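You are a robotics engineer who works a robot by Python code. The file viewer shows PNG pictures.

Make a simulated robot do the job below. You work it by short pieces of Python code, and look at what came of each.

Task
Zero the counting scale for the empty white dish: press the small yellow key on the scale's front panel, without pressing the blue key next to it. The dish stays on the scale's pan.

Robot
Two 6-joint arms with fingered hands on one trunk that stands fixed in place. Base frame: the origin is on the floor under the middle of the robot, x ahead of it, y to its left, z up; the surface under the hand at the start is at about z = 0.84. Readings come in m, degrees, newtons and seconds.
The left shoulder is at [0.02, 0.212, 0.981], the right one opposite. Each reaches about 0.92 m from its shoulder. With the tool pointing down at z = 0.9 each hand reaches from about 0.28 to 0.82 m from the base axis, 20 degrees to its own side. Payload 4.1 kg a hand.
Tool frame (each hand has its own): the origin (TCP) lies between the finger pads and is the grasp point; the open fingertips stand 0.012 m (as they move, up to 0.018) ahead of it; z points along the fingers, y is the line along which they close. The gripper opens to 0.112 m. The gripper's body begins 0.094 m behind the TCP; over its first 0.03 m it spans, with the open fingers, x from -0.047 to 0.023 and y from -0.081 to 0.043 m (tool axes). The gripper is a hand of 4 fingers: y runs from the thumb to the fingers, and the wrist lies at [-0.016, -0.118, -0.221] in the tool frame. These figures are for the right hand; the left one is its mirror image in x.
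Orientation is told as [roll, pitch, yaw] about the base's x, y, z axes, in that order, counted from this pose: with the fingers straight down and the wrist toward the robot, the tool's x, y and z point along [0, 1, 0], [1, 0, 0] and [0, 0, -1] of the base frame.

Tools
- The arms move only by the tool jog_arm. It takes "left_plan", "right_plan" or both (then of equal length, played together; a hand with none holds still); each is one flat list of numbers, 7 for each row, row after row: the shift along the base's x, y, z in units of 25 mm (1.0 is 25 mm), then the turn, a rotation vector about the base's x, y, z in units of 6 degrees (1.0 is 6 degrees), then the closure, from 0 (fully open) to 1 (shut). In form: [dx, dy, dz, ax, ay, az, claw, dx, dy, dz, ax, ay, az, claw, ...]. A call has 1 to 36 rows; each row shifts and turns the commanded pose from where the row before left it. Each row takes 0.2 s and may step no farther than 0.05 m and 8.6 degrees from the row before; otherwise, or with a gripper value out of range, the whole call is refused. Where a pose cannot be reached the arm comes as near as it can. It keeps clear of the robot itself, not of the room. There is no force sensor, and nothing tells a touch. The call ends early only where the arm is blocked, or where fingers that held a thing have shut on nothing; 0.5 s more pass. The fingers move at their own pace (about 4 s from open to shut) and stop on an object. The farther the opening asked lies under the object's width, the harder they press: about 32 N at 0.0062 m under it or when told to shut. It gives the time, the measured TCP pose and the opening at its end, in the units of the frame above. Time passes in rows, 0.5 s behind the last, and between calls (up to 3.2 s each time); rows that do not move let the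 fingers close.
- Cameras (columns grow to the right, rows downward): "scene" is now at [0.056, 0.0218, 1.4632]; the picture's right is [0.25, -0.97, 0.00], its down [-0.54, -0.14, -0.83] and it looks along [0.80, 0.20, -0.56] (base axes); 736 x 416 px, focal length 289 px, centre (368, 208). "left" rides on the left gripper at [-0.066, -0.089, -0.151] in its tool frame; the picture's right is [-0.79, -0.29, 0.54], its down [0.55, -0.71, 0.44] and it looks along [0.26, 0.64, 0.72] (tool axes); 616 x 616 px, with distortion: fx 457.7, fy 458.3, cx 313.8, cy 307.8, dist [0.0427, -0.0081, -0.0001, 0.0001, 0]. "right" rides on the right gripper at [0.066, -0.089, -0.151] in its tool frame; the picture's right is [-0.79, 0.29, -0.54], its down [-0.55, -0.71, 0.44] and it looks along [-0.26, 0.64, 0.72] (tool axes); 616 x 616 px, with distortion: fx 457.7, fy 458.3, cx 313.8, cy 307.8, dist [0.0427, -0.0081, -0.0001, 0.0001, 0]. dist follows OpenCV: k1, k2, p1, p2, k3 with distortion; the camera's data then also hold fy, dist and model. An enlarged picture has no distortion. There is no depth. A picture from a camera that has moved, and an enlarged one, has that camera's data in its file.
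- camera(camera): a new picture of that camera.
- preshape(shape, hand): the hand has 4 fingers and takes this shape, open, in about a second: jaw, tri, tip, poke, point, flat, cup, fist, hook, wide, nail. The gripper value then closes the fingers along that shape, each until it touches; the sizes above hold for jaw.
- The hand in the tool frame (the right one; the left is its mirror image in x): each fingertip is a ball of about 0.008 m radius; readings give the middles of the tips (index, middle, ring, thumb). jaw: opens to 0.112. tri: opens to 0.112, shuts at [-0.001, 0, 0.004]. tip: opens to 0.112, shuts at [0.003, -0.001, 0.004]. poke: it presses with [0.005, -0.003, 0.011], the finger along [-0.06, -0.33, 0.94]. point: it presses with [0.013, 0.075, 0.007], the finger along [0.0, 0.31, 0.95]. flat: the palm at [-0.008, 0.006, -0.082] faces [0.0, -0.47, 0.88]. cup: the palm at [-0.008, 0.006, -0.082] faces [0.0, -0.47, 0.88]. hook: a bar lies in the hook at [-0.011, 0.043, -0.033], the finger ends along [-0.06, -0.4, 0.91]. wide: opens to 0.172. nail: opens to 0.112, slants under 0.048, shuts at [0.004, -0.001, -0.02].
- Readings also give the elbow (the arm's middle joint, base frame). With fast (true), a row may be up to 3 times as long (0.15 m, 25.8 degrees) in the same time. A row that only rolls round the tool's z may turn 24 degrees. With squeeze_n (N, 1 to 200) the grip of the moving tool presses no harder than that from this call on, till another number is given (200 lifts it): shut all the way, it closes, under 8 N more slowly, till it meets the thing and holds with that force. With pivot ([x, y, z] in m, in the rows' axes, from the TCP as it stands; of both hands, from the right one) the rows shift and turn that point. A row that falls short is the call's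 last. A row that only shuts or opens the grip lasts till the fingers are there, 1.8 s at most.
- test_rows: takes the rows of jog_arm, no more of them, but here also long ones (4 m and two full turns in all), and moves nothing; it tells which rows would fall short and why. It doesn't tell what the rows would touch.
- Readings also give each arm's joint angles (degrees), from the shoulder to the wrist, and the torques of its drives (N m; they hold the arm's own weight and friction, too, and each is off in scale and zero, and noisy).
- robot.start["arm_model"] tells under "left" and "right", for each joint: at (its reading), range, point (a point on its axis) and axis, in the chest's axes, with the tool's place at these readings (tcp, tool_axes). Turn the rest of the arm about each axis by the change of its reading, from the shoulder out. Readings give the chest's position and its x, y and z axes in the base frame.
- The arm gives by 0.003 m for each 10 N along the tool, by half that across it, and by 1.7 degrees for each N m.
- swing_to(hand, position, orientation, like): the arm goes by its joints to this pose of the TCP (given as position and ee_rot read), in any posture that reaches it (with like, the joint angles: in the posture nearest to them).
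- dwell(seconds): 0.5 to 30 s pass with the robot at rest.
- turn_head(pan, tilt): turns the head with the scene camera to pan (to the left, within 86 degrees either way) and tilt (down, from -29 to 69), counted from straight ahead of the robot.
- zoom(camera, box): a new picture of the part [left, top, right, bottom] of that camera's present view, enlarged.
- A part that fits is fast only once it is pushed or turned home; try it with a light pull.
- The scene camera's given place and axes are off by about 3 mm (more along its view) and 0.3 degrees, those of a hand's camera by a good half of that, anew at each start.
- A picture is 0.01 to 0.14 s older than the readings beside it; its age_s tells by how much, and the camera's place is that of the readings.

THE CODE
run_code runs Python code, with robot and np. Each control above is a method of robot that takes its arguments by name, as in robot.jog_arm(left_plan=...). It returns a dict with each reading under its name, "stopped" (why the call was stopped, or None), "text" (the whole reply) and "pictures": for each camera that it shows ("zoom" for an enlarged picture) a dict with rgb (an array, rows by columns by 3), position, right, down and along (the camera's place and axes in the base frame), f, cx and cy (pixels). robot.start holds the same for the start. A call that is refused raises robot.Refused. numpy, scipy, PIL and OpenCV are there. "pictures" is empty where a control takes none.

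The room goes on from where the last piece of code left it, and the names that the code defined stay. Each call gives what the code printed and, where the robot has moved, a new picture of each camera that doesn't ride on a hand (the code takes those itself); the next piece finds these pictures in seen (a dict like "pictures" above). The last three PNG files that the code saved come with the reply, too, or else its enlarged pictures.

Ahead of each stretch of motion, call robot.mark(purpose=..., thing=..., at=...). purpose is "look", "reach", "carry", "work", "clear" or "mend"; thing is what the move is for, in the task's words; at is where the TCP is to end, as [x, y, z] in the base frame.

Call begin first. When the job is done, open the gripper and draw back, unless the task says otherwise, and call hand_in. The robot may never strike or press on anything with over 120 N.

Request:
begin()

```text
The code runs in /workdir/runs/start0.
t: 0.0
left_position: [0.4833, 0.1878, 1.0937]
left_ee_rot: [-0.2, -0.2, -0.1]
left_width: 0.1116
left_shape: jaw
left_fingertips: [[-0.0119, 0.0626, 0.0044], [0.0111, 0.0641, 0.0048], [0.0342, 0.0642, 0.0013], [0.0007, -0.0639, 0.0017]]
left_joint angles: [-26.2, 6.2, 0.0, 111.0, -47.0, 44.3, 48.7]
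left_joint torques: [-3.26, -7.0, 0.49, -7.82, -1.13, -0.75, 0.0]
left_elbow: [0.0881, 0.3063, 1.3365]
right_position: [0.5325, -0.265, 1.014]
right_ee_rot: [0.0, 0.0, 0.0]
right_width: 0.1117
right_shape: jaw
right_fingertips: [[0.0121, 0.0632, 0.0036], [-0.011, 0.0642, 0.0045], [-0.0338, 0.0643, -0.0004], [0.0, -0.0642, 0.002]]
right_joint angles: [-8.8, 12.3, 0.0, 113.2, -51.3, 27.7, 42.9]
right_joint torques: [-4.39, -12.32, 0.37, -6.37, -0.93, -0.82, 0.12]
right_elbow: [0.1326, -0.3158, 1.3194]
chest position: [-0.0, -0.0003, 0.9805]
chest axes: [[1.0, 0.0, 0.0], [0.0, 1.0, 0.0], [0.0, 0.0, 1.0]]
head pan, tilt: [14.2, 33.9]
at 0 s; pictures: scene
```

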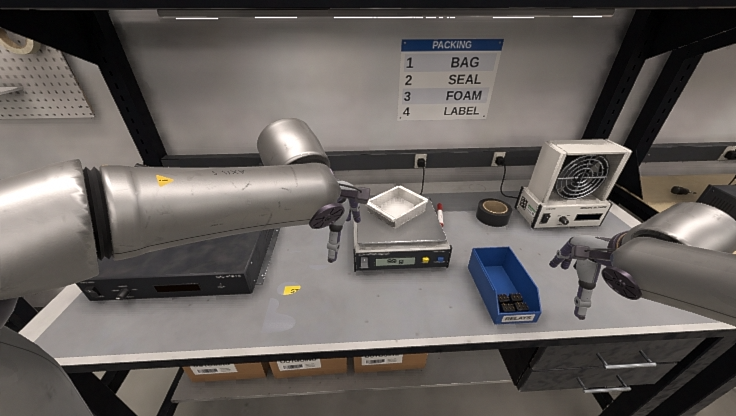

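```python
from PIL import Image
print(robot.start.keys())
sc=robot.start['pictures']['scene']
print({k:v for k,v in sc.items() if k!='rgb'})
z=robot.zoom(camera='scene',box=[340,175,470,285])
zs=z['pictures']['zoom']; print({k:v for k,v in zs.items() if k!='rgb'}, zs['rgb'].shape)
Image.fromarray(zs['rgb']).save('z.png')
pl=robot.camera(camera='left')['pictures']['left']; pr=robot.camera(camera='right')['pictures']['right']
Image.fromarray(pl['rgb']).save('l.png');Image.fromarray(pr['rgb']).save('r.png')
for p in (pl,pr): print({k:v for k,v in p.items() if k!='rgb'})
print(robot.start['arm_model'])
```

```text
dict_keys(['stopped', 'text', 't', 'left_position', 'left_ee_rot', 'left_width', 'left_shape', 'left_fingertips', 'left_joint angles', 'left_joint torques', 'left_elbow', 'right_position', 'right_ee_rot', 'right_width', 'right_shape', 'right_fingertips', 'right_joint angles', 'right_joint torques', 'right_elbow', 'chest position', 'chest axes', 'head pan, tilt', 'pictures', 'arm_model'])
{'position': array([0.056 , 0.0218, 1.4632]), 'right': array([ 0.2453, -0.9694,  0.    ]), 'down': array([-0.541 , -0.1369, -0.8298]), 'along': array([ 0.8044,  0.2036, -0.5581]), 'f': 289.3, 'cx': 368.0, 'cy': 208.0, 'age_s': 0.043}
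{'position': array([0.056 , 0.0218, 1.4632]), 'right': array([ 0.2453, -0.9694,  0.    ]), 'down': array([-0.541 , -0.1369, -0.8298]), 'along': array([ 0.8044,  0.2036, -0.5581]), 'f': 1094.0, 'cx': 228.1, 'cy': 124.8, 'age_s': 0.043} (416, 736, 3)
{'position': array([0.3946, 0.1217, 1.2444]), 'right': array([-0.2874, -0.792 , -0.5387]), 'down': array([-0.7096,  0.5538, -0.4355]), 'along': array([ 0.6432,  0.2571, -0.7212]), 'f': 457.7, 'cx': 313.8, 'cy': 307.8, 'fy': 458.3, 'dist': array([ 0.0427, -0.0081, -0.0001,  0.0001,  0.    ]), 'model': 'radial', 'age_s': 0.013}
{'position': array([ 0.4439, -0.2001,  1.1641]), 'right': array([ 0.2859, -0.7935,  0.5372]), 'down': array([-0.7115, -0.5513, -0.4357]), 'along': array([ 0.6418, -0.2577, -0.7222]), 'f': 457.7, 'cx': 313.8, 'cy': 307.8, 'fy': 458.3, 'dist': array([ 0.0427, -0.0081, -0.0001,  0.0001,  0.    ]), 'model': 'radial', 'age_s': 0.014}
{'left': {'at': [-26.19, 6.17, 0.0, 110.99, -46.95, 44.3, 48.66], 'range': [[-129.0, 129.0], [-84.0, 118.0], [0.0, 0.0], [2.0, 147.0], [-164.0, 164.0], [-115.0, 115.0], [-172.0, 172.0]], 'point': [[0.02, 0.1566, -0.1514], [0.02, 0.2119, 0.0], [0.0308, 0.245, 0.1061], [0.0883, 0.3059, 0.3555], [0.1749, 0.2629, 0.3619], [0.365, 0.2039, 0.334], [0.4071, 0.2038, 0.278]], 'axis': [[0.0, 0.3429, 0.9394], [0.4414, 0.8429, -0.3077], [0.0, 0.0, 0.0], [0.4414, 0.8429, -0.3077], [-0.7984, 0.5254, 0.2942], [0.6007, 0.66, 0.4513], [-0.6014, 0.0011, 0.799]], 'slides': [False, False, False, False, False, False, False], 'tcp': [0.483, 0.1872, 0.1125], 'tool_axes': [[0.0012, 1.0, -0.0004], [1.0, -0.0012, -0.0005], [-0.0005, -0.0004, -1.0]]}, 'right': {'at': [-8.79, 12.33, 0.0, 113.16, -51.34, 27.67, 42.87], 'range': [[-129.0, 129.0], [-84.0, 118.0], [0.0, 0.0], [2.0, 147.0], [-164.0, 164.0], [-115.0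, 115.0], [-172.0, 172.0]], 'point': [[0.02, -0.1566, -0.1514], [0.02, -0.2119, 0.0], [0.0436, -0.2459, 0.1037], [0.1336, -0.3174, 0.3403], [0.2268, -0.2962, 0.3241], [0.4144, -0.2817, 0.2537], [0.4565, -0.2817, 0.1978]], 'axis': [[0.0, 0.3429, -0.9394], [-0.1529, 0.9283, 0.3389], [0.0, 0.0, 0.0], [-0.1529, 0.9283, 0.3389], [0.8047, 0.316, -0.5027], [-0.5435, 0.7329, -0.4093], [0.6016, 0.0001, -0.7988]], 'slides': [False, False, False, False, False, False, False], 'tcp': [0.5326, -0.2652, 0.0323], 'tool_axes': [[-0.0001, 1.0, 0.0], [1.0, 0.0001, -0.0002], [-0.0002, 0.0001, -1.0]]}}
at 0 s; pictures: z.png, l.png, r.png
```

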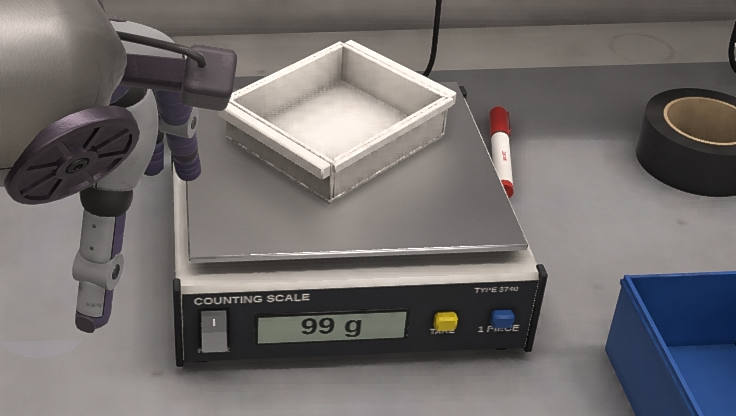

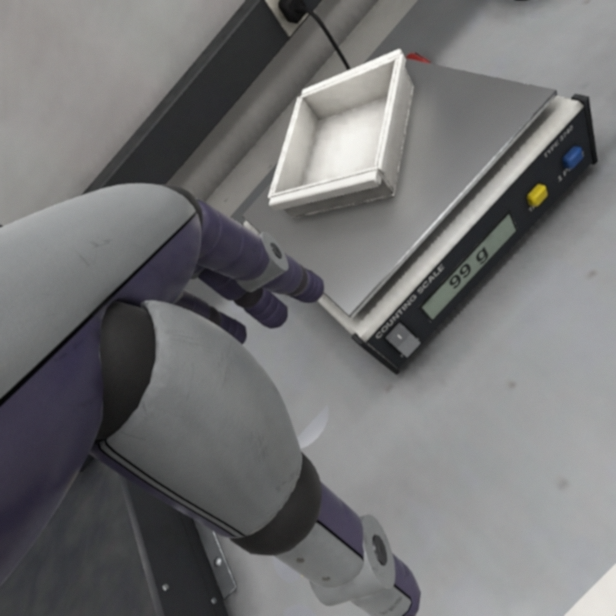

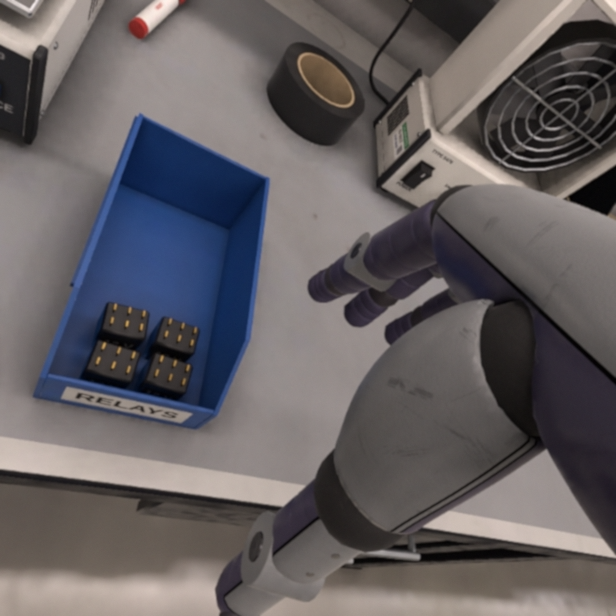

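```python
z1=robot.zoom(camera='scene',box=[400,240,460,274])['pictures']['zoom']
z2=robot.zoom(camera='left',box=[500,120,610,230])['pictures']['zoom']
z3=robot.zoom(camera='left',box=[320,85,616,381])['pictures']['zoom']
for n,p in (('z1',z1),('z2',z2),('z3',z3)):
    Image.fromarray(p['rgb']).save(n+'.png'); print({k:v for k,v in p.items() if k!='rgb'},p['rgb'].shape)
```

```text
{'position': array([0.056 , 0.0218, 1.4632]), 'right': array([ 0.2453, -0.9694,  0.    ]), 'down': array([-0.541 , -0.1369, -0.8298]), 'along': array([ 0.8044,  0.2036, -0.5581]), 'f': 3539.5, 'cx': -390.6, 'cy': -391.5, 'age_s': 0.043} (416, 736, 3)
{'position': array([0.3946, 0.1217, 1.2444]), 'right': array([-0.2874, -0.792 , -0.5387]), 'down': array([-0.7096,  0.5538, -0.4355]), 'along': array([ 0.6432,  0.2571, -0.7212]), 'f': 2594.3, 'cx': -1038.2, 'cy': 1048.9, 'age_s': 0.013} (616, 616, 3)
{'position': array([0.3946, 0.1217, 1.2444]), 'right': array([-0.2874, -0.792 , -0.5387]), 'down': array([-0.7096,  0.5538, -0.4355]), 'along': array([ 0.6432,  0.2571, -0.7212]), 'f': 960.9, 'cx': -10.2, 'cy': 462.6, 'age_s': 0.013} (616, 616, 3)
at 0 s; pictures: z1.png, z2.png, z3.png
```

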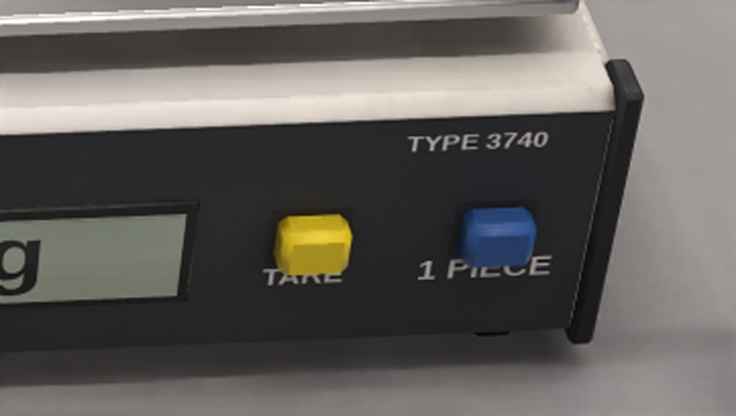

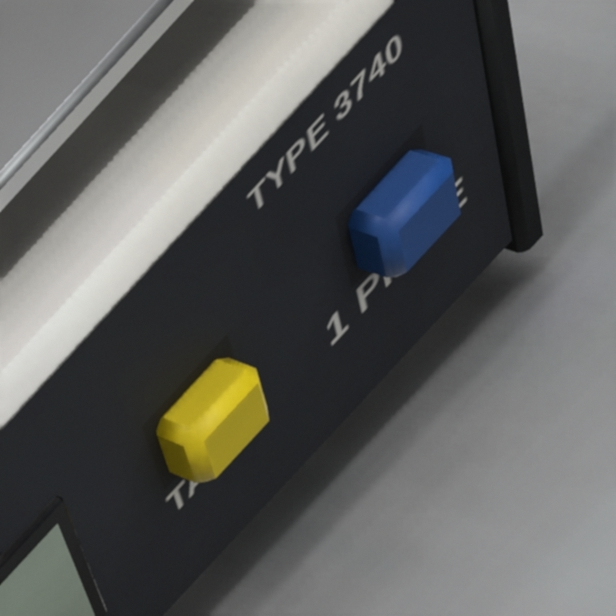

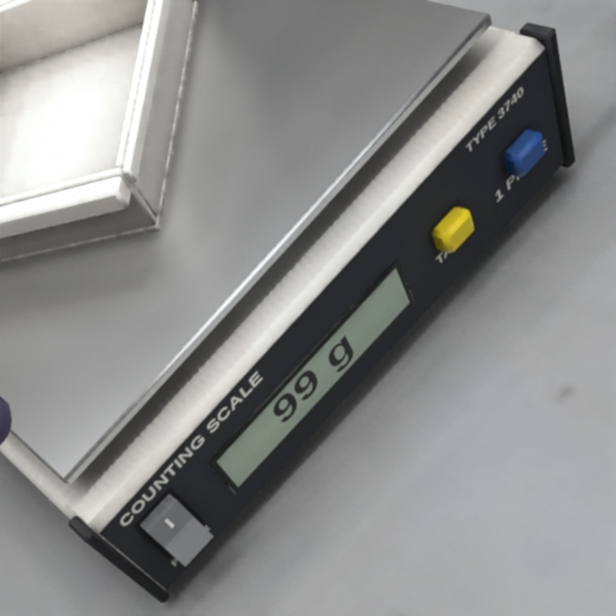

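```python
np.set_printoptions(precision=4,suppress=True)
import cv2
def ray(p,u,v):
    if 'dist' in p:
        K=np.array([[p['f'],0,p['cx']],[0,p['fy'],p['cy']],[0,0,1]])
        x,y=cv2.undistortPoints(np.array([[[u,v]]],float),K,np.array(p['dist']))[0,0]
    else: x,y=(u-p['cx'])/p['f'],(v-p['cy'])/p['f']
    d=p['along']+x*p['right']+y*p['down']; return np.array(p['position']),d/np.linalg.norm(d)
def tri(*rs):
    A=sum(np.eye(3)-np.outer(d,d) for o,d in rs); b=sum((np.eye(3)-np.outer(d,d))@o for o,d in rs)
    X=np.linalg.solve(A,b); return X,[float(np.round(np.linalg.norm(np.cross(X-o,d)),4)) for o,d in rs]
def proj(p,X):
    d=np.array(X)-p['position']; z=d@p['along']; return np.array([p['cx']+p['f']*(d@p['right'])/z,p['cy']+p['f']*(d@p['down'])/z])
P={}
for n,a,b in [('yellow',(z1,316,258),(z2,237,430)),('blue',(z1,503,250),(z2,430,222)),
 ('yTL',(z1,290,246),(z2,206,441)),('yTR',(z1,345,243),(z2,259,386)),('yBR',(z1,343,270),(z2,268,419)),('yBL',(z1,288,273),(z2,216,474)),
 ('dTL',(zs,258,317),(z3,217,461)),('dTR',(z1,187,214),(z3,396,268)),('dBR',(z1,178,295),(z3,410,302)),('dBL',(zs,258,343),(z3,236,488)),
 ('T of type',(z1,414,152),(z2,261,208)),('1',(z1,425,279),(z2,339,337)),('T tare',(z1,271,286),(z2,181,508)),
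 ('panR',(zs,527,246),(z3,490,15)),('panL',(zs,189,257),(z3,66,478)),('cheekRbot',(z1,590,341),(z2,541,237)),('cheekRtop',(z1,642,95),(z3,554,29)),
 ('panelTR',(z1,612,111),(z3,545,47)),('panelBR',(z1,570,327),(z2,511,242))]:
    P[n],e=tri(ray(*a),ray(*b)); print(n,P[n],e)
print(tri(ray(z1,590,341),ray(z2,541,237),ray(pr,33,141)))
def onz(p,u,v,z):
    o,d=ray(p,u,v); return o+d*(z-o[2])/d[2]
for n,a,b in [('bin back L',(sc,472,249),(pr,140,115)),('bin back R',(sc,510,247),(pr,268,179)),('bin front L bot',(sc,495,324),(pr,35,396))]:
    print(n,tri(ray(*a),ray(*b)))
print('edge',onz(sc,300,349,.84),onz(sc,600,334,.84))
```

```text
yellow [0.6753 0.0105 0.8778] [0.0018, 0.0018]
blue [ 0.6887 -0.0317  0.8776] [0.0018, 0.0018]
yTL [0.6727 0.0166 0.8829] [0.0015, 0.0015]
yTR [0.6774 0.0045 0.8818] [0.002, 0.002]
yBR [0.6783 0.0041 0.8723] [0.0022, 0.0022]
yBL [0.6734 0.0163 0.8736] [0.0017, 0.0017]
dTL [0.6348 0.148  0.8929] [0.0025, 0.0025]
dTR [0.6734 0.0412 0.8862] [0.002, 0.002]
dBR [0.6724 0.0411 0.8611] [0.0022, 0.0022]
dBL [0.6367 0.1488 0.864 ] [0.0033, 0.0033]
T of type [ 0.691  -0.0083  0.9012] [0.0016, 0.0016]
1 [ 0.6921 -0.0157  0.8614] [0.0017, 0.0017]
T tare [0.6819 0.0199 0.8601] [0.002, 0.002]
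panR [ 0.7178 -0.0403  0.9322] [0.0008, 0.0008]
panL [0.6338 0.1994 0.942 ] [0.0021, 0.0021]
cheekRbot [ 0.7029 -0.0566  0.8398] [0.0022, 0.0022]
cheekRtop [ 0.7051 -0.0572  0.9174] [0.0012, 0.0012]
panelTR [ 0.7028 -0.0513  0.9137] [0.0008, 0.0008]
panelBR [ 0.7026 -0.0514  0.8435] [0.0021, 0.0021]
(array([ 0.6973, -0.054 ,  0.8481]), [0.0029, 0.0031, 0.0029])
bin back L (array([ 0.718 , -0.1112,  0.9169]), [0.0015, 0.0015])
bin back R (array([ 0.7317, -0.2087,  0.9321]), [0.0003, 0.0003])
bin front L bot (array([ 0.5374, -0.1689,  0.8474]), [0.001, 0.001])
edge [0.3688 0.258  0.84  ] [ 0.5748 -0.4075  0.84  ]
at 0 s; pictures: none, as the robot has not moved
```

```python
for n,p,a,b,zz in [('pan sc',zs,(189,257),(527,246),.937),('pan l',z3,(66,478),(490,15),.937),('panel top sc',zs,(181,287),(537,275),.917),('panel top l',z3,(99,533),(545,47),.917)]:
    A=onz(p,*a,zz);B=onz(p,*b,zz);d=B-A;print(n,A,B,np.degrees(np.arctan2(d[0],-d[1])))
from scipy.spatial.transform import Rotation as Rot
R0=np.array([[0,1,0],[1,0,0],[0,0,-1.]]).T
def Rof(e): return Rot.from_euler('xyz',e,degrees=True).as_matrix()@R0
yaw=18.5
nrm=np.array([np.cos(np.radians(yaw)),np.sin(np.radians(yaw)),0])
key=np.array([0.673,0.011,0.881])
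Rg=Rof([0,-36,yaw])
pre=key-0.05*nrm-Rg@np.array([0.013,0.0725,-0.0005])
print(pre)
robot.mark(purpose='reach',thing='small yellow key on the scale',at=[float(x) for x in pre])
r=robot.preshape(shape='point',hand='right'); print(r['text'])
pr2=robot.camera(camera='right')['pictures']['right'];Image.fromarray(pr2['rgb']).save('r.png')
zh=robot.zoom(camera='scene',box=[510,210,700,330])['pictures']['zoom'];Image.fromarray(zh['rgb']).save('z.png')
```

```text
pan sc [0.6397 0.199  0.937 ] [ 0.7129 -0.0401  0.937 ] 17.03439107215187
pan l [0.6375 0.2027 0.937 ] [ 0.7118 -0.0373  0.937 ] 17.202627998799873
panel top sc [0.6283 0.2023 0.917 ] [ 0.7057 -0.0505  0.917 ] 17.038498023484
panel top l [0.6192 0.2052 0.917 ] [ 0.6987 -0.049   0.917 ] 17.37807937565109
[ 0.5744 -0.0357  0.838 ]
t: 1.6
left_position: [0.4833, 0.1877, 1.0937]
left_ee_rot: [-0.2, -0.2, -0.1]
left_width: 0.1116
left_shape: jaw
left_fingertips: [[-0.0119, 0.0626, 0.0044], [0.0111, 0.0641, 0.0048], [0.0342, 0.0642, 0.0013], [0.0007, -0.0639, 0.0017]]
left_joint angles: [-26.2, 6.2, 0.0, 111.0, -47.0, 44.3, 48.7]
left_joint torques: [-3.11, -6.98, 0.66, -7.83, -1.15, -0.75, -0.03]
left_elbow: [0.0881, 0.3063, 1.3365]
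right_position: [0.5325, -0.2649, 1.014]
right_ee_rot: [0.0, 0.0, 0.0]
right_width: 0.0
right_shape: point
right_fingertips: [[0.0127, 0.0776, -0.0031], [-0.0102, -0.0228, -0.0446], [-0.0277, -0.0259, -0.0464], [0.0198, 0.0364, -0.0309]]
right_joint angles: [-8.8, 12.3, 0.0, 113.2, -51.4, 27.7, 42.9]
right_joint torques: [-4.67, -12.79, 0.53, -6.33, -0.94, -0.81, 0.19]
right_elbow: [0.1326, -0.3158, 1.3194]
chest position: [-0.0, -0.0003, 0.9805]
chest axes: [[1.0, 0.0, 0.0], [0.0, 1.0, 0.0], [0.0, 0.0, 1.0]]
head pan, tilt: [14.2, 33.9]
at 2 s; pictures: scene, r.png, z.png
```

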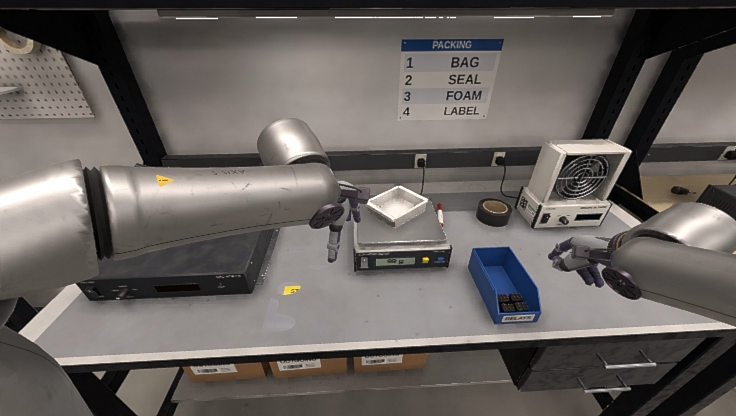

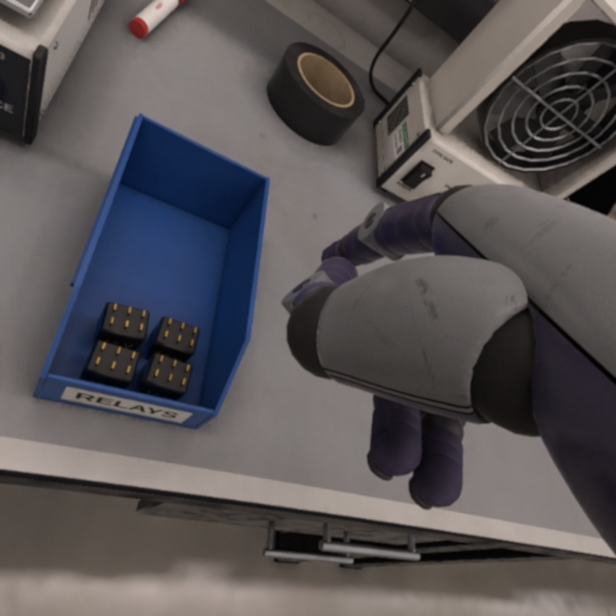

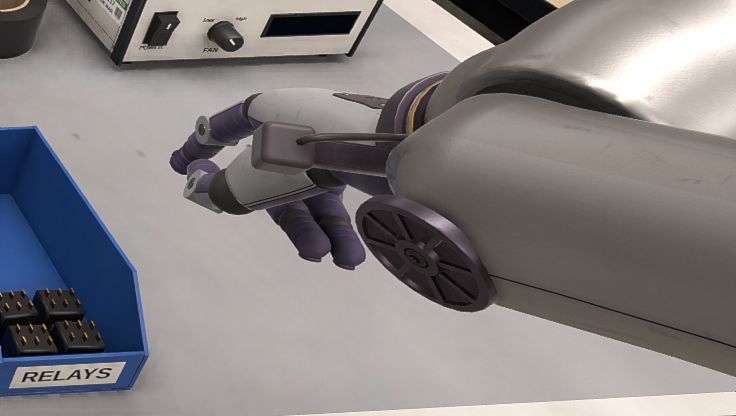

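```python
c=robot.camera(camera='right'); print(c.keys()); print(c.get('right_fingertips'))
T0=np.array(r['right_position']);Rc=Rof(r['right_ee_rot'])
pts={}
for n,a,b in [('thumbIP',(pr2,297,297),(zh,193,184)),('thumbMCP',(pr2,322,330),(zh,230,192)),('idxtip',(pr2,334,257),(zh,180,161)),('idxDIP',(pr2,368,222),(zh,202,129)),('midtip',(pr2,394,453),(zh,312,246))]:
    X,e=tri(ray(*a),ray(*b)); pts[n]=Rc.T@(X-T0); print(n,pts[n],e)
tipL=np.array(r['right_fingertips'][0])
print(proj(pr2,T0+Rc@tipL),proj(zh,T0+Rc@tipL))
parts={'mid':(np.array(r['right_fingertips'][1]),.009),'ring':(np.array(r['right_fingertips'][2]),.009),'thIP':(pts['thumbIP'],.012),'thMCP':(pts['thumbMCP'],.015),'cam':(np.array([.066,-.089,-.151]),.025),'wrist':(np.array([-.016,-.118,-.221]),.06)}
yaw=17.2
nrm=np.array([np.cos(np.radians(yaw)),np.sin(np.radians(yaw)),0]); lft=np.array([-nrm[1],nrm[0],0])
for th in (20,25,28,30,35):
    R=Rof([0,-th,yaw]); print(th,{n:round(float((R@(p-tipL))[2]-rad),3) for n,(p,rad) in parts.items()})
```

```text
dict_keys(['stopped', 'text', 'taken', 'pictures'])
None
thumbIP [ 0.0356  0.003  -0.0483] [0.0015, 0.0015]
thumbMCP [ 0.0311 -0.0199 -0.0676] [0.0002, 0.0002]
idxtip [ 0.0153  0.0689 -0.011 ] [0.0005, 0.0005]
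idxDIP [ 0.0233  0.0467 -0.0545] [0.0009, 0.0009]
midtip [-0.0164 -0.0222 -0.0414] [0.0003, 0.0003]
[333.8307 256.2595] [176.7033 162.4993]
20 {'mid': -0.004, 'ring': -0.004, 'thIP': 0.005, 'thMCP': 0.012, 'cam': 0.057, 'wrist': 0.078}
25 {'mid': -0.014, 'ring': -0.013, 'thIP': -0.003, 'thMCP': 0.002, 'cam': 0.039, 'wrist': 0.055}
28 {'mid': -0.019, 'ring': -0.019, 'thIP': -0.007, 'thMCP': -0.004, 'cam': 0.027, 'wrist': 0.041}
30 {'mid': -0.023, 'ring': -0.023, 'thIP': -0.01, 'thMCP': -0.008, 'cam': 0.02, 'wrist': 0.031}
35 {'mid': -0.033, 'ring': -0.033, 'thIP': -0.018, 'thMCP': -0.018, 'cam': 0.001, 'wrist': 0.006}
at 2 s; pictures: none, as the robot has not moved
```

```python
Rg=Rof([0,-28,yaw])
tip0=T0+Rc@tipL
tip1=key-(0.008+0.035)*nrm
B=[tip0,np.array([0.607,-0.09,1.02]),tip1-0.025*nrm+np.array([0,0,0.10]),tip1]
def bez(B,s): return (1-s)**3*B[0]+3*(1-s)**2*s*B[1]+3*(1-s)*s*s*B[2]+s**3*B[3]
def rows_from(poses,Tn,Rn,claw=0.0):
    out=[]
    for T,R in poses:
        out+=list((T-Tn)/0.025)+list(np.degrees(Rot.from_matrix(R@Rn.T).as_rotvec())/6)+[claw]; Tn,Rn=T,R
    return [float(x) for x in out]
rv=Rot.from_matrix(Rg@Rc.T).as_rotvec()
N=15;poses=[]
for i in range(1,N+1):
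    u=i/N;s=u*u*(3-2*u)
    R=Rot.from_rotvec(rv*s).as_matrix()@Rc; t=bez(B,s); poses.append((t-R@tipL,R))
    low=min((t+R@(p-tipL))[2]-rad for p,rad in parts.values())
    print(i,t,'lat %.3f low %.3f'%((t-key)@lft,low))
plan=rows_from(poses,T0,Rc)
print(np.array(plan).reshape(-1,7))
print(robot.test_rows(right_plan=plan)['text'])
print(robot.test_rows(right_plan=plan+list(nrm*0.045/0.025)+[0,0,0,0])['text'])
```

```text
1 [ 0.61   -0.246   1.0172] lat -0.227 low 1.049
2 [ 0.6097 -0.2291  1.0172] lat -0.211 low 1.047
3 [ 0.6093 -0.2042  1.0166] lat -0.187 low 1.044
4 [ 0.609  -0.1743  1.0147] lat -0.158 low 1.038
5 [ 0.6088 -0.1423  1.0106] lat -0.127 low 1.030
6 [ 0.6092 -0.1108  1.0038] lat -0.097 low 1.018
7 [ 0.6101 -0.0819  0.9938] lat -0.070 low 1.003
8 [ 0.6119 -0.0571  0.9807] lat -0.047 low 0.985
9 [ 0.6144 -0.0372  0.9648] lat -0.029 low 0.964
10 [ 0.6176 -0.0224  0.9468] lat -0.016 low 0.941
11 [ 0.6214 -0.0124  0.9281] lat -0.007 low 0.918
12 [ 0.6252 -0.0064  0.9102] lat -0.002 low 0.896
13 [ 0.6286 -0.0033  0.8951] lat -0.001 low 0.878
14 [ 0.631  -0.002   0.8848] lat -0.000 low 0.866
15 [ 0.6319 -0.0017  0.881 ] lat -0.000 low 0.862
[[-0.0019  0.2349 -0.016   0.0089 -0.059   0.0358  0.    ]
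 [-0.0035  0.6442 -0.0539  0.0251 -0.166   0.1007  0.    ]
 [ 0.0002  0.947  -0.1092  0.0388 -0.2566  0.1557  0.    ]
 [ 0.0116  1.1339 -0.1882  0.05   -0.3307  0.2006  0.    ]
 [ 0.0318  1.2082 -0.291   0.0587 -0.3883  0.2356  0.    ]
 [ 0.061   1.1826 -0.4126  0.065  -0.4295  0.2605  0.    ]
 [ 0.0977  1.0767 -0.5437  0.0687 -0.4542  0.2755  0.    ]
 [ 0.1387  0.9147 -0.6707  0.0699 -0.4624  0.2805  0.    ]
 [ 0.1788  0.7222 -0.7779  0.0687 -0.4542  0.2755  0.    ]
 [ 0.2115  0.5241 -0.8476  0.065  -0.4295  0.2605  0.    ]
 [ 0.2296  0.3424 -0.863   0.0587 -0.3883  0.2356  0.    ]
 [ 0.2262  0.1941 -0.8091  0.05   -0.3307  0.2006  0.    ]
 [ 0.1959  0.0893 -0.6759  0.0388 -0.2566  0.1557  0.    ]
 [ 0.1367  0.0294 -0.4601  0.0251 -0.166   0.1007  0.    ]
 [ 0.0505  0.0051 -0.1678  0.0089 -0.059   0.0358  0.    ]]
right hand would fall short: row 11, 12, 13, 14 (row 11: joint 4 at its end (1 is at the shoulder); short by 0.02 m and 3.0 degrees; another posture of the arm reaches the last pose)
right fingertips at the last pose, as now bent (base frame): [[0.632, -0.002, 0.88], [0.535, -0.057, 0.87], [0.537, -0.073, 0.87], [0.584, -0.009, 0.885]]
right hand would fall short: row 11, 12, 13, 14 (row 11: joint 4 at its end (1 is at the shoulder); short by 0.02 m and 3.0 degrees; another posture of the arm reaches the last pose)
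right fingertips at the last pose, as now bent (base frame): [[0.675, 0.011, 0.88], [0.578, -0.043, 0.87], [0.58, -0.06, 0.87], [0.627, 0.004, 0.885]]
at 2 s; pictures: scene
```

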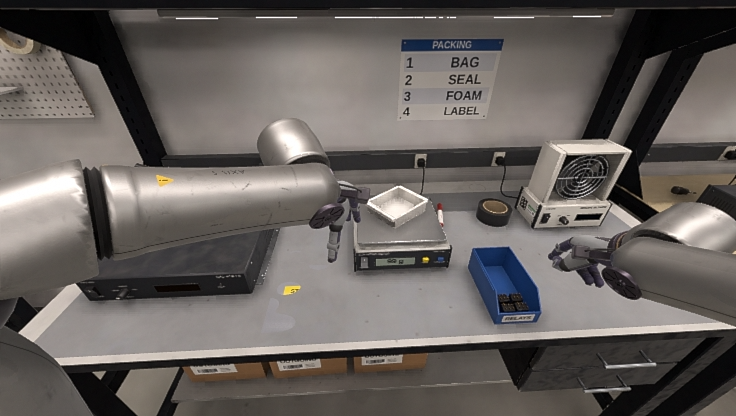

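```python
from scipy.optimize import least_squares
chest=np.array(robot.start['chest position'])
def fk(q,side='right',full=False):
    m=robot.start['arm_model'][side]; R=np.eye(3);t=np.zeros(3);J=[]
    for i in range(7):
        a=np.array(m['axis'][i]);p=np.array(m['point'][i]);J.append(R@p+t+chest)
        if np.linalg.norm(a)<.5: continue
        Ri=Rot.from_rotvec(a/np.linalg.norm(a)*np.radians(q[i]-m['at'][i])).as_matrix()
        t=t+R@(p-Ri@p);R=R@Ri
    T=R@np.array(m['tcp'])+t+chest; Rt=R@np.array(m['tool_axes']).T
    return (T,Rt,J) if full else (T,Rt)
def ik(T,R,q0,side='right'):
    def f(q):
        Tq,Rq=fk(q,side); return np.r_[(Tq-T)*1000,np.degrees(Rot.from_matrix(Rq@R.T).as_rotvec())*3,q[2]]
    s=least_squares(f,q0); return s.x,np.linalg.norm(s.fun)
q0=np.array(r['right_joint angles']);q=q0
for T,R in poses+[(poses[-1][0]+nrm*.04,Rg)]:
    q,e=ik(T,R,q); J=fk(q,full=True)[2]; print(np.round(q,1),round(e,2),J[3],J[5])
for th in (15,20,25,28):
  for yw in (17,25,32,40):
    R=Rof([0,-th,yw]);qq,e=ik(tip1-R@tipL,R,q);q2,e=ik(tip1+np.array([-0.01,0,0.07])-R@tipL,R,q);print(th,yw,np.round(qq,1),np.round(q2,1))
```

```text
[ -9.4  12.2  -0.  113.9 -52.8  27.3  44.7] 0.0 [ 0.1328 -0.3167  1.3214] [ 0.4129 -0.2762  1.2342]
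[-10.6  12.2  -0.  116.1 -57.7  25.8  50.5] 0.0 [ 0.1321 -0.3145  1.3223] [ 0.4092 -0.2619  1.2307]
[-12.1  12.3   0.  119.3 -66.3  23.7  60. ] 0.0 [ 0.1324 -0.3116  1.323 ] [ 0.4037 -0.2412  1.2245]
[-13.2  12.9   0.  122.8 -79.2  21.6  73.4] 0.0 [ 0.1354 -0.3084  1.3229] [ 0.3971 -0.2167  1.2151]
[-13.5  14.1  -0.  125.8 -96.   20.2  89.8] 0.0 [ 0.1425 -0.3052  1.3213] [ 0.3902 -0.1912  1.202 ]
[ -13.3   16.1   -0.   127.6 -114.3   20.2  107.1] 0.0 [ 0.1545 -0.3014  1.3178] [ 0.3836 -0.167   1.1848]
[ -13.    18.9    0.   128.4 -131.1   21.9  122.6] 0.0 [ 0.1709 -0.2961  1.3122] [ 0.3779 -0.146   1.1636]
[ -12.7   22.3    0.   128.7 -144.9   25.3  135. ] 0.0 [ 0.1905 -0.2895  1.3042] [ 0.3737 -0.1293  1.1385]
[ -12.1   26.1   -0.   128.9 -155.7   29.9  144. ] 0.0 [ 0.2122 -0.2825  1.2935] [ 0.3712 -0.1175  1.1106]
[ -11.1   30.3    0.   128.9 -164.    35.2  150.2] 0.0 [ 0.235  -0.2763  1.2796] [ 0.3704 -0.1103  1.0811]
[  -9.8   34.5   -0.   128.7 -170.3   40.5  154.1] 0.0 [ 0.2573 -0.2719  1.2632] [ 0.3712 -0.1073  1.0517]
[  -8.2   38.5    0.   128.1 -175.3   45.2  156.4] 0.0 [ 0.2773 -0.2695  1.2458] [ 0.373  -0.1072  1.0246]
[  -6.7   41.7    0.   127.4 -178.9   48.8  157.6] 0.0 [ 0.293  -0.2689  1.2297] [ 0.3751 -0.1086  1.0023]
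[  -5.6   44.    -0.   126.7 -181.2   51.1  158.1] 0.0 [ 0.3031 -0.2691  1.2181] [ 0.3768 -0.1103  0.9872]
[  -5.2   44.8   -0.   126.4 -182.    51.9  158.3] 0.0 [ 0.3066 -0.2694  1.2138] [ 0.3775 -0.111   0.9818]
[  -6.3   47.5   -0.   117.7 -180.9   45.9  158.2] 0.0 [ 0.317  -0.2584  1.2029] [ 0.4157 -0.0992  0.9818]
15 17 [  -9.3   38.7   -0.   122.3 -166.6   30.2  148.5] [ -13.6   29.6   -0.   123.3 -154.    23.2  138.9]
15 25 [  -4.8   38.4    0.   115.7 -186.8   20.3  158.6] [  -8.3   29.6    0.   116.  -179.4   11.7  154. ]
15 32 [  -4.9   38.8    0.   103.1 -233.8    8.8  201.2] [  -8.7   30.3   -0.   105.8 -225.8    3.5  196.3]
15 40 [  -9.3   39.6   -0.    96.4 -291.3   10.1  257.1] [ -16.4   31.5   -0.   100.4 -326.2    8.6  297.5]
20 17 [  -7.8   40.6    0.   124.2 -173.9   38.2  153.9] [ -11.8   30.9    0.   125.1 -165.9   29.9  148.8]
20 25 [  -3.3   39.9    0.   118.  -192.3   28.9  162.3] [  -6.8   30.6   -0.   117.8 -189.6   19.3  162.8]
20 32 [  -1.3   40.     0.   109.2 -217.9   20.4  182. ] [  -8.    31.1   -0.   104.4 -244.9    8.2  215.2]
20 40 [  -3.1   40.7   -0.    98.7 -260.6   16.8  221.9] [ -10.7   32.2   -0.    98.9 -290.2   12.   258. ]
25 17 [  -6.3   43.     0.   125.8 -179.1   46.9  157.1] [ -10.2   32.7    0.   127.1 -173.5   38.   154.6]
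25 25 [  -1.6   42.1   -0.   119.9 -195.7   37.9  163.6] [  -5.3   32.2    0.   120.4 -194.    28.4  165.6]
25 32 [   0.8   41.9    0.   112.3 -215.2   30.1  176.9] [  -3.4   32.4    0.   111.2 -222.2   20.4  188.6]
25 40 [   1.    42.4    0.   102.3 -245.    25.   202.9] [  -4.7   33.3    0.   101.4 -261.9   18.5  225.7]
28 17 [  -5.4   44.8    0.   126.5 -181.6   52.1  158.2] [  -9.3   34.2    0.   128.2 -176.8   43.2  156.8]
28 25 [  -0.7   43.7    0.   120.8 -197.5   43.2  163.9] [  -4.3   33.4   -0.   121.9 -195.8   34.   166.2]
28 32 [   2.    43.4   -0.   113.6 -214.8   35.6  175.1] [  -1.9   33.5    0.   113.6 -218.8   26.6  183.7]
28 40 [   2.8   43.7   -0.   103.9 -240.2   30.1  196.3] [  -2.1   34.3    0.   103.7 -251.4   23.4  213.1]
at 2 s; pictures: none, as the robot has not moved
```

```python
q1=np.array([-5.2,44.8,0,126.4,-170,52,158])
for rl in (-15,-8,0,8,15):
  for yw in (0,5,10,17):
    R=Rot.from_euler('z',yw,degrees=True).as_matrix()@Rot.from_euler('x',rl,degrees=True).as_matrix()@Rof([0,-28,0])
    qq,e=ik(tip1-R@tipL,R,q1);q2,e=ik(tip1+nrm*.04-R@tipL,R,q1);print(rl,yw,np.round(qq,1),np.round(q2,1),R@np.array([0,.31,.95]))
qb,e=ik(poses[-1][0],Rg,np.array([-5,45,0,126,-2,-52,-22.]));print(qb,e)
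for s in np.linspace(0,1,11):
    T,R=fk(q0+(qb-q0)*s);t=T+R@tipL;print(round(s,1),t,'lat %.3f'%((t-key)@lft),'low %.3f'%min((t+R@(p-tipL))[2]-rad for p,rad in parts.values()))
```

```text
-15 0 [ -23.2   49.7    0.   129.4 -141.6   69.   141.6] [ -22.7   52.3    0.   120.8 -140.5   64.3  137.6] [ 0.7197 -0.1794 -0.6696]
-15 5 [ -19.2   48.2    0.   130.3 -150.    66.8  141.1] [ -19.    50.8    0.   121.7 -148.8   61.6  137.7] [ 0.7326 -0.116  -0.6696]
-15 10 [ -15.2   46.9    0.   130.4 -158.5   63.9  140.5] [ -15.4   49.5    0.   121.8 -157.1   58.3  137.9] [ 0.7399 -0.0517 -0.6696]
-15 17 [  -9.7   45.3   -0.   129.  -170.5   58.3  140.4] [ -10.4   48.    -0.   120.3 -169.    52.5  139. ] [ 0.7407  0.0388 -0.6696]
-8 0 [ -21.    49.     0.   130.  -146.4   67.3  149. ] [ -20.7   51.6    0.   121.4 -145.1   62.3  145.2] [ 0.7197 -0.0965 -0.6865]
-8 5 [ -17.    47.7   -0.   130.5 -154.8   64.7  148.4] [ -17.    50.2   -0.   121.9 -153.4   59.3  145.4] [ 0.7254 -0.0334 -0.6865]
-8 10 [ -13.    46.4   -0.   130.1 -163.3   61.3  147.9] [ -13.4   49.     0.   121.5 -161.8   55.6  145.8] [ 0.7255  0.03   -0.6865]
-8 17 [  -7.6   44.9    0.   128.  -175.4   55.2  148.4] [  -8.5   47.6    0.   119.3 -174.    49.3  147.5] [ 0.7165  0.1182 -0.6865]
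0 0 [ -18.5   48.6    0.   130.5 -152.3   65.8  157.6] [ -18.4   51.1   -0.   121.9 -150.9   60.4  154.4] [ 0.7197  0.     -0.6933]
0 5 [ -14.4   47.3   -0.   130.4 -160.8   62.8  157. ] [ -14.7   49.8    0.   121.9 -159.3   57.1  154.6] [ 0.717   0.0627 -0.6933]
0 10 [ -10.5   46.2   -0.   129.5 -169.3   58.9  156.9] [ -11.1   48.7    0.   120.9 -167.8   53.   155.3] [ 0.7088  0.125  -0.6933]
0 17 [  -5.4   44.8   -0.   126.5 -181.6   52.1  158.2] [  -6.4   47.5   -0.   117.8 -180.5   46.1  158.1] [ 0.6883  0.2104 -0.6933]
8 0 [ -15.9   48.6    0.   130.6 -158.4   64.9  166.4] [ -16.    50.9   -0.   122.1 -157.1   59.1  163.8] [ 0.7197  0.0965 -0.6865]
8 5 [ -11.8   47.4    0.   130.1 -167.    61.4  166. ] [ -12.3   49.8    0.   121.5 -165.5   55.4  164.2] [ 0.7086  0.1588 -0.6865]
8 10 [  -8.    46.3   -0.   128.6 -175.6   57.   166.2] [  -8.8   48.8   -0.   119.9 -174.3   50.9  165.4] [ 0.692   0.22   -0.6865]
8 17 [  -3.2   45.     0.   124.9 -188.3   49.7  168.7] [  -4.5   47.7    0.   116.  -187.6   43.6  169.5] [ 0.6601  0.3027 -0.6865]
15 0 [ -13.6   48.9   -0.   130.5 -163.9   64.5  174.2] [ -13.9   51.1    0.   122.  -162.6   58.5  172.2] [ 0.7197  0.1794 -0.6696]
15 5 [  -9.6   47.7   -0.   129.6 -172.5   60.6  174. ] [ -10.3   50.    -0.   121.  -171.2   54.4  172.9] [ 0.7013  0.2415 -0.6696]
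15 10 [  -5.9   46.6   -0.   127.6 -181.3   55.9  174.7] [  -7.    49.1   -0.   118.9 -180.2   49.7  174.6] [ 0.6776  0.3017 -0.6696]
15 17 [  -1.5   45.4   -0.   123.3 -194.4   48.3  178.3] [  -2.9   48.1   -0.   114.3 -194.2   42.2  180. ] [ 0.6358  0.382  -0.6696]
[-24.0965  45.0645  -0.     122.2999  19.915  -48.7341 -26.9567] 1.1061041943312666e-09
0.0 [ 0.61   -0.2529  1.0159] lat -0.233 low 1.048
0.1 [ 0.6149 -0.1927  0.995 ] lat -0.177 low 1.024
0.2 [ 0.6176 -0.1392  0.98  ] lat -0.127 low 1.002
0.3 [ 0.6194 -0.0933  0.9691] lat -0.084 low 0.982
0.4 [ 0.6214 -0.0558  0.9602] lat -0.049 low 0.964
0.5 [ 0.6241 -0.0268  0.9517] lat -0.022 low 0.947
0.6 [ 0.6274 -0.0063  0.942 ] lat -0.003 low 0.930
0.7 [0.6308 0.0059 0.9302] lat 0.008 low 0.913
0.8 [0.6333 0.0104 0.9159] lat 0.011 low 0.896
0.9 [0.634  0.0077 0.8992] lat 0.008 low 0.878
1.0 [ 0.6319 -0.0017  0.881 ] lat -0.000 low 0.862
at 2 s; pictures: none, as the robot has not moved
```

```python
tipA=key-0.055*nrm+np.array([0,0,0.033]); TA=tipA-Rg@tipL
qa,e=ik(TA,Rg,qb);print(qa,e)
ok=True
for s in np.linspace(0,1,21):
    T,R=fk(q0+(qa-q0)*s);t=T+R@tipL
    low=min([(t+R@(p-tipL))[2]-rad for p,rad in parts.values()]+[t[2]-.008])
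    if ((t-key)@lft<-0.05 and low<0.955) or (t-key)@nrm>-0.04: ok=False;print('near',s,t,low)
if ok:
    robot.mark(purpose='reach',thing='small yellow key on the scale',at=[float(x) for x in TA])
    r=robot.swing_to(hand='right',position=[float(x) for x in TA],orientation=[0,-28,yaw],like=[float(x) for x in qa]);print(r['text'])
    pr3=robot.camera(camera='right')['pictures']['right'];Image.fromarray(pr3['rgb']).save('r.png')
    pl3=robot.camera(camera='left')['pictures']['left'];Image.fromarray(pl3['rgb']).save('l.png')
    zs3=robot.zoom(camera='scene',box=[380,235,500,303])['pictures']['zoom'];Image.fromarray(zs3['rgb']).save('z.png')
```

```text
[-25.7943  39.4619  -0.     123.8114  23.3437 -45.0893 -29.569 ] 3.6102683116440187e-13
t: 3.8
left_position: [0.4833, 0.1878, 1.0936]
left_ee_rot: [-0.2, -0.2, -0.1]
left_width: 0.1116
left_shape: jaw
left_fingertips: [[-0.0119, 0.0626, 0.0044], [0.0111, 0.0641, 0.0048], [0.0342, 0.0642, 0.0013], [0.0007, -0.0639, 0.0017]]
left_joint angles: [-26.2, 6.2, 0.0, 111.0, -47.0, 44.3, 48.7]
left_joint torques: [-2.99, -7.25, 0.76, -7.78, -1.1, -0.79, -0.04]
left_elbow: [0.0881, 0.3063, 1.3365]
right_position: [0.5601, -0.0365, 0.8748]
right_ee_rot: [0.2, -28.3, 17.0]
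right_width: 0.1056
right_shape: point
right_fingertips: [[0.0123, 0.0722, -0.0014], [-0.0104, -0.0233, -0.0501], [-0.0267, -0.0274, -0.0563], [0.0199, 0.034, -0.0291]]
right_joint angles: [-25.8, 39.7, 0.0, 124.1, 23.0, -45.7, -29.0]
right_joint torques: [-5.11, -16.34, 0.6, -4.15, -0.61, -1.14, 0.18]
right_elbow: [0.2611, -0.1949, 1.2703]
chest position: [-0.0, -0.0003, 0.9805]
chest axes: [[1.0, 0.0, 0.0], [0.0, 1.0, 0.0], [0.0, 0.0, 1.0]]
head pan, tilt: [14.2, 33.9]
at 4 s; pictures: scene, r.png, l.png, z.png
```

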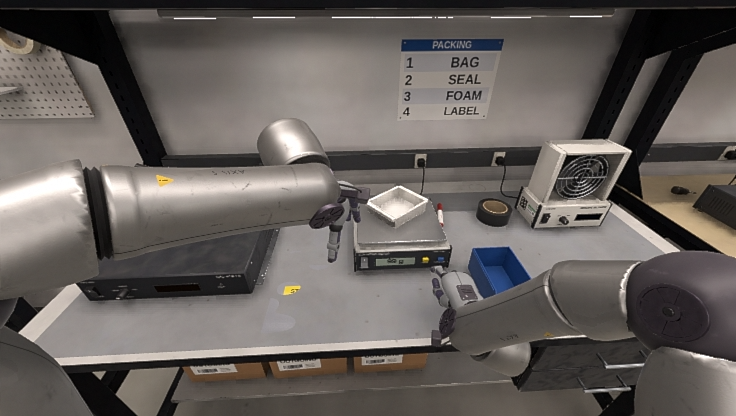

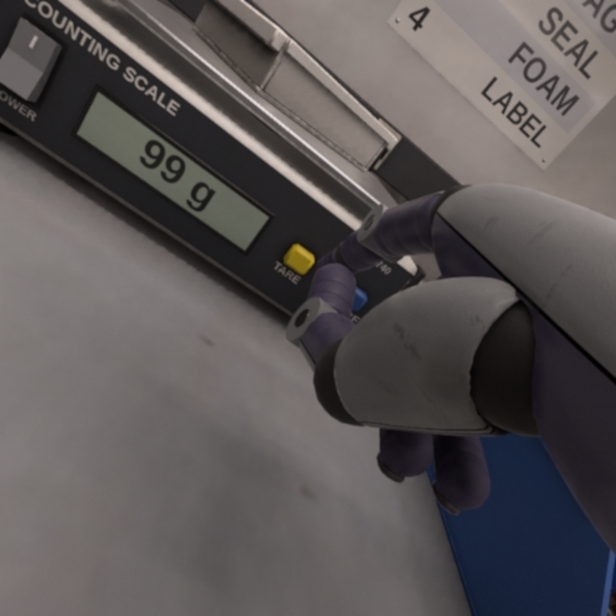

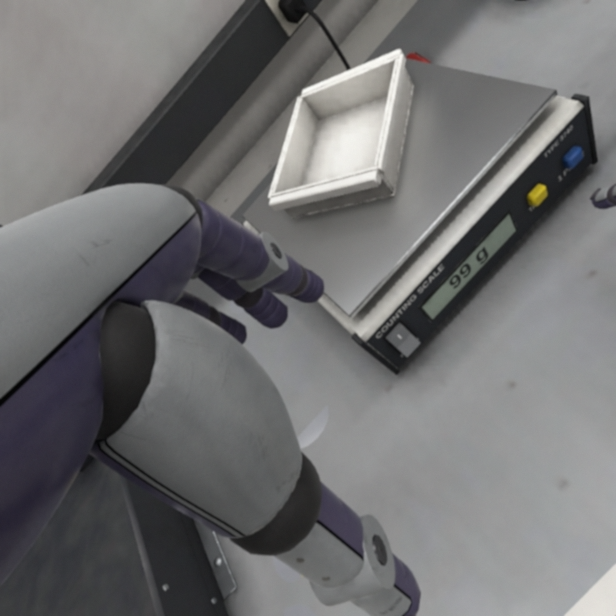

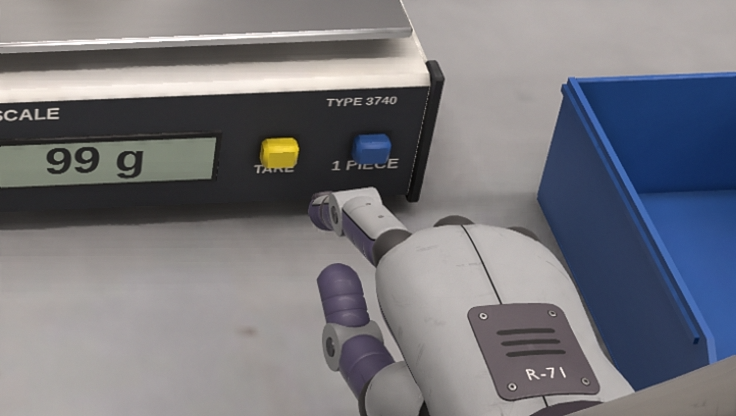

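```python
zr=robot.zoom(camera='right',box=[240,190,390,340])['pictures']['zoom']
zl=robot.zoom(camera='left',box=[505,130,616,241])['pictures']['zoom']
zc=robot.zoom(camera='scene',box=[400,248,460,282])['pictures']['zoom']
tipL=np.array(r['right_fingertips'][0]);Tn=np.array(r['right_position']);Rn=Rof(r['right_ee_rot']);tip=Tn+Rn@tipL;print(tip)
def ann(p,name,pts):
    im=p['rgb'].copy()
    for X,rad in pts:
        u=proj(p,X); rr=p['f']*rad/((X-p['position'])@p['along'])
        cv2.circle(im,(int(round(u[0])),int(round(u[1]))),max(2,int(rr)),(0,255,0),1); print(name,u)
    Image.fromarray(im).save(name+'.png')
for n,p in (('zr',zr),('zl',zl),('zc',zc)): ann(p,n,[(tip,.008),(key,.0005)])
```

```text
[ 0.6166 -0.0064  0.9103]
zr [371.4632 298.9664]
zr [239.3969 315.2538]
zl [538.6821 376.0504]
zl [211.5757 357.3914]
zc [383.2973 258.7788]
zc [308.7057 162.2457]
at 4 s; pictures: zr.png, zl.png, zc.png
```

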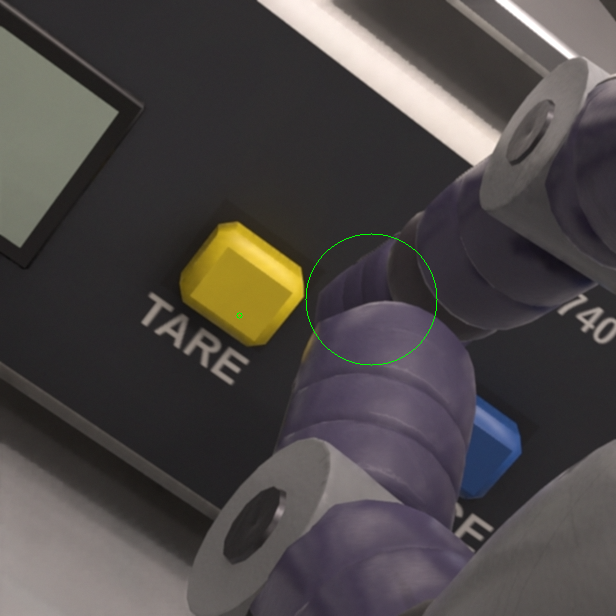

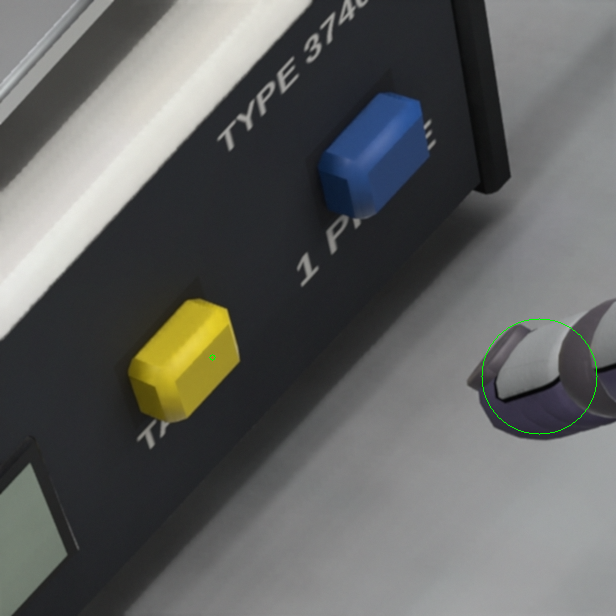

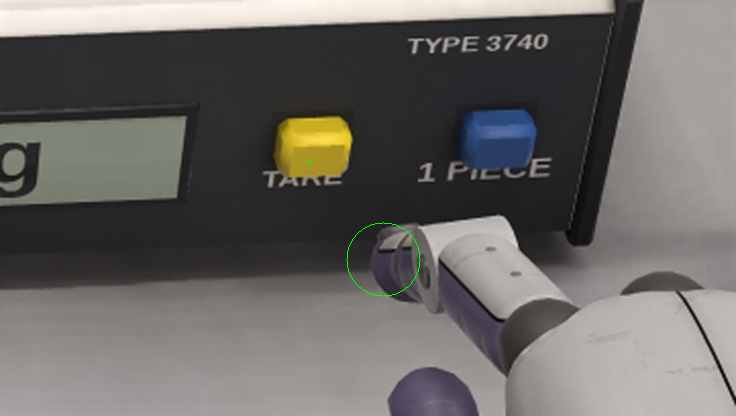

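```python
K2,e=tri(ray(zr,243,293),ray(zl,208,370));print(K2,e)
print(tri(ray(zr,243,293),ray(zl,208,370),ray(zc,317-22,161-4)))
for n,a,b in [('TL',(228,248),(177,381)),('TR',(291,294),(230,325)),('BR',(257,338),(239,359)),('BL',(195,292),(186,414)),('Tfoot',(143,322),(152,448)),('dispTR',(119,110),(30,463)),('dispBR',(20,248),(67,552))]:
    X,e=tri(ray(zr,*a),ray(zl,*b));print(n,X,e,'n %.4f l %.4f z %.4f'%((X-K2)@nrm,(X-K2)@lft,X[2]-K2[2]))
for n,a,b in [('dTL',(pr3,99,92),(z3,217,461)),('dBL',(pr3,77,132),(z3,236,488))]:
    X,e=tri(ray(*a),ray(*b));print(n,X,e,'n %.4f l %.4f z %.4f'%((X-K2)@nrm,(X-K2)@lft,X[2]-K2[2]))
print('tip rel',(tip-K2)@nrm,(tip-K2)@lft,tip[2]-K2[2])
for f in r['right_fingertips']: print(Rn@(np.array(f)-tipL))
```

```text
[0.6688 0.013  0.8848] [0.0009, 0.0009]
(array([0.669 , 0.0135, 0.885 ]), [0.0012, 0.0007, 0.001])
TL [0.6671 0.0187 0.8892] [0.0008, 0.0008] n 0.0000 l 0.0059 z 0.0043
TR [0.6704 0.0073 0.8892] [0.0008, 0.0008] n -0.0002 l -0.0059 z 0.0043
BR [0.6706 0.0073 0.8803] [0.0009, 0.0009] n 0.0000 l -0.0060 z -0.0045
BL [0.6673 0.0187 0.8805] [0.001, 0.001] n 0.0003 l 0.0059 z -0.0044
Tfoot [0.6737 0.023  0.8693] [0.0009, 0.0009] n 0.0077 l 0.0081 z -0.0156
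dispTR [0.6657 0.0438 0.8947] [0.0009, 0.0009] n 0.0061 l 0.0304 z 0.0099
dispBR [0.6665 0.0436 0.868 ] [0.0007, 0.0007] n 0.0068 l 0.0299 z -0.0168
dTL [0.6334 0.1496 0.8942] [0.0008, 0.0008] n 0.0065 l 0.1410 z 0.0093
dBL [0.6335 0.1508 0.8681] [0.001, 0.001] n 0.0070 l 0.1421 z -0.0167
tip rel -0.05558251008287151 -0.003059070532548056 0.025459803256295155
[0. 0. 0.]
[-0.0958 -0.0532 -0.0025]
[-0.0972 -0.0707  0.001 ]
[-0.0469 -0.0065  0.0063]
at 4 s; pictures: none, as the robot has not moved
```

```python
key=K2.copy()
Rg=Rof([0,-28,yaw])
def tp(n,l,z): return key+n*nrm+l*lft+np.array([0,0,z])
way=[tp(-.052,-.0025,.021),tp(-.045,-.0014,.013),tp(-.036,-.0005,.005),tp(-.027,0,.0015),tp(-.020,0,.001),tp(-.015,0,.001),tp(-.0115,0,.001),tp(-.009,0,.001),tp(-.007,0,.001),tp(-.0055,0,.001),tp(-.0045,0,.001)]
plan=[];prev=tip
for w in way: plan+=[float(x) for x in (w-prev)/0.025]+[0,0,0,0];prev=w
Tend=Tn+way[-1]-tip
t=robot.test_rows(right_plan=plan)['text'];print(t)
if 'fall short' not in t:
    robot.mark(purpose='work',thing='small yellow key on the scale',at=[float(x) for x in Tend])
    r=robot.jog_arm(right_plan=plan);print(r['text'])
    def state():
        global tipL,Tn,Rn,tip
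        tipL=np.array(r['right_fingertips'][0]);Tn=np.array(r['right_position']);Rn=Rof(r['right_ee_rot']);tip=Tn+Rn@tipL
        print('tip rel',(tip-key)@nrm,(tip-key)@lft,tip[2]-key[2])
    def shots():
        a=robot.zoom(camera='right',box=[150,70,450,370])['pictures']['zoom']
        b=robot.zoom(camera='left',box=[505,130,616,241])['pictures']['zoom']
        c=robot.zoom(camera='scene',box=[340,175,470,285])['pictures']['zoom']
        for n,p in (('zr',a),('zl',b),('zc',c)): Image.fromarray(p['rgb']).save(n+'.png')
        return a,b,c
    state();S=shots()
```

```text
every row is in reach
right fingertips at the last pose, as now bent (base frame): [[0.664, 0.012, 0.885], [0.569, -0.043, 0.883], [0.568, -0.06, 0.888], [0.618, 0.005, 0.892]]
t: 6.3
left_position: [0.4832, 0.1877, 1.0937]
left_ee_rot: [-0.2, -0.2, -0.1]
left_width: 0.1116
left_shape: jaw
left_fingertips: [[-0.0119, 0.0626, 0.0044], [0.0111, 0.0641, 0.0048], [0.0342, 0.0642, 0.0013], [0.0007, -0.0639, 0.0017]]
left_joint angles: [-26.2, 6.2, 0.0, 111.0, -47.0, 44.3, 48.7]
left_joint torques: [-3.09, -7.02, 0.64, -7.79, -1.13, -0.76, -0.03]
left_elbow: [0.0881, 0.3063, 1.3365]
right_position: [0.6083, -0.0186, 0.85]
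right_ee_rot: [0.3, -28.3, 17.0]
right_width: 0.1056
right_shape: point
right_fingertips: [[0.0133, 0.0687, 0.0018], [-0.0104, -0.0233, -0.0501], [-0.0267, -0.0274, -0.0563], [0.0199, 0.034, -0.0291]]
right_joint angles: [-23.9, 46.8, 0.0, 113.2, 21.9, -42.1, -30.1]
right_joint torques: [-6.21, -18.8, 0.3, -5.05, -1.02, -1.56, 0.26]
right_elbow: [0.2923, -0.1757, 1.2387]
right joints allow a turn about the tool's z of: [180.0, -60.0]
chest position: [-0.0001, -0.0003, 0.9805]
chest axes: [[1.0, 0.0, 0.0001], [0.0, 1.0, 0.0], [-0.0001, 0.0, 1.0]]
head pan, tilt: [14.2, 33.9]
tip rel -0.0058186330223567425 0.0008069879065949257 -0.0037934921152220635
at 6 s; pictures: scene, zr.png, zl.png, zc.png
```

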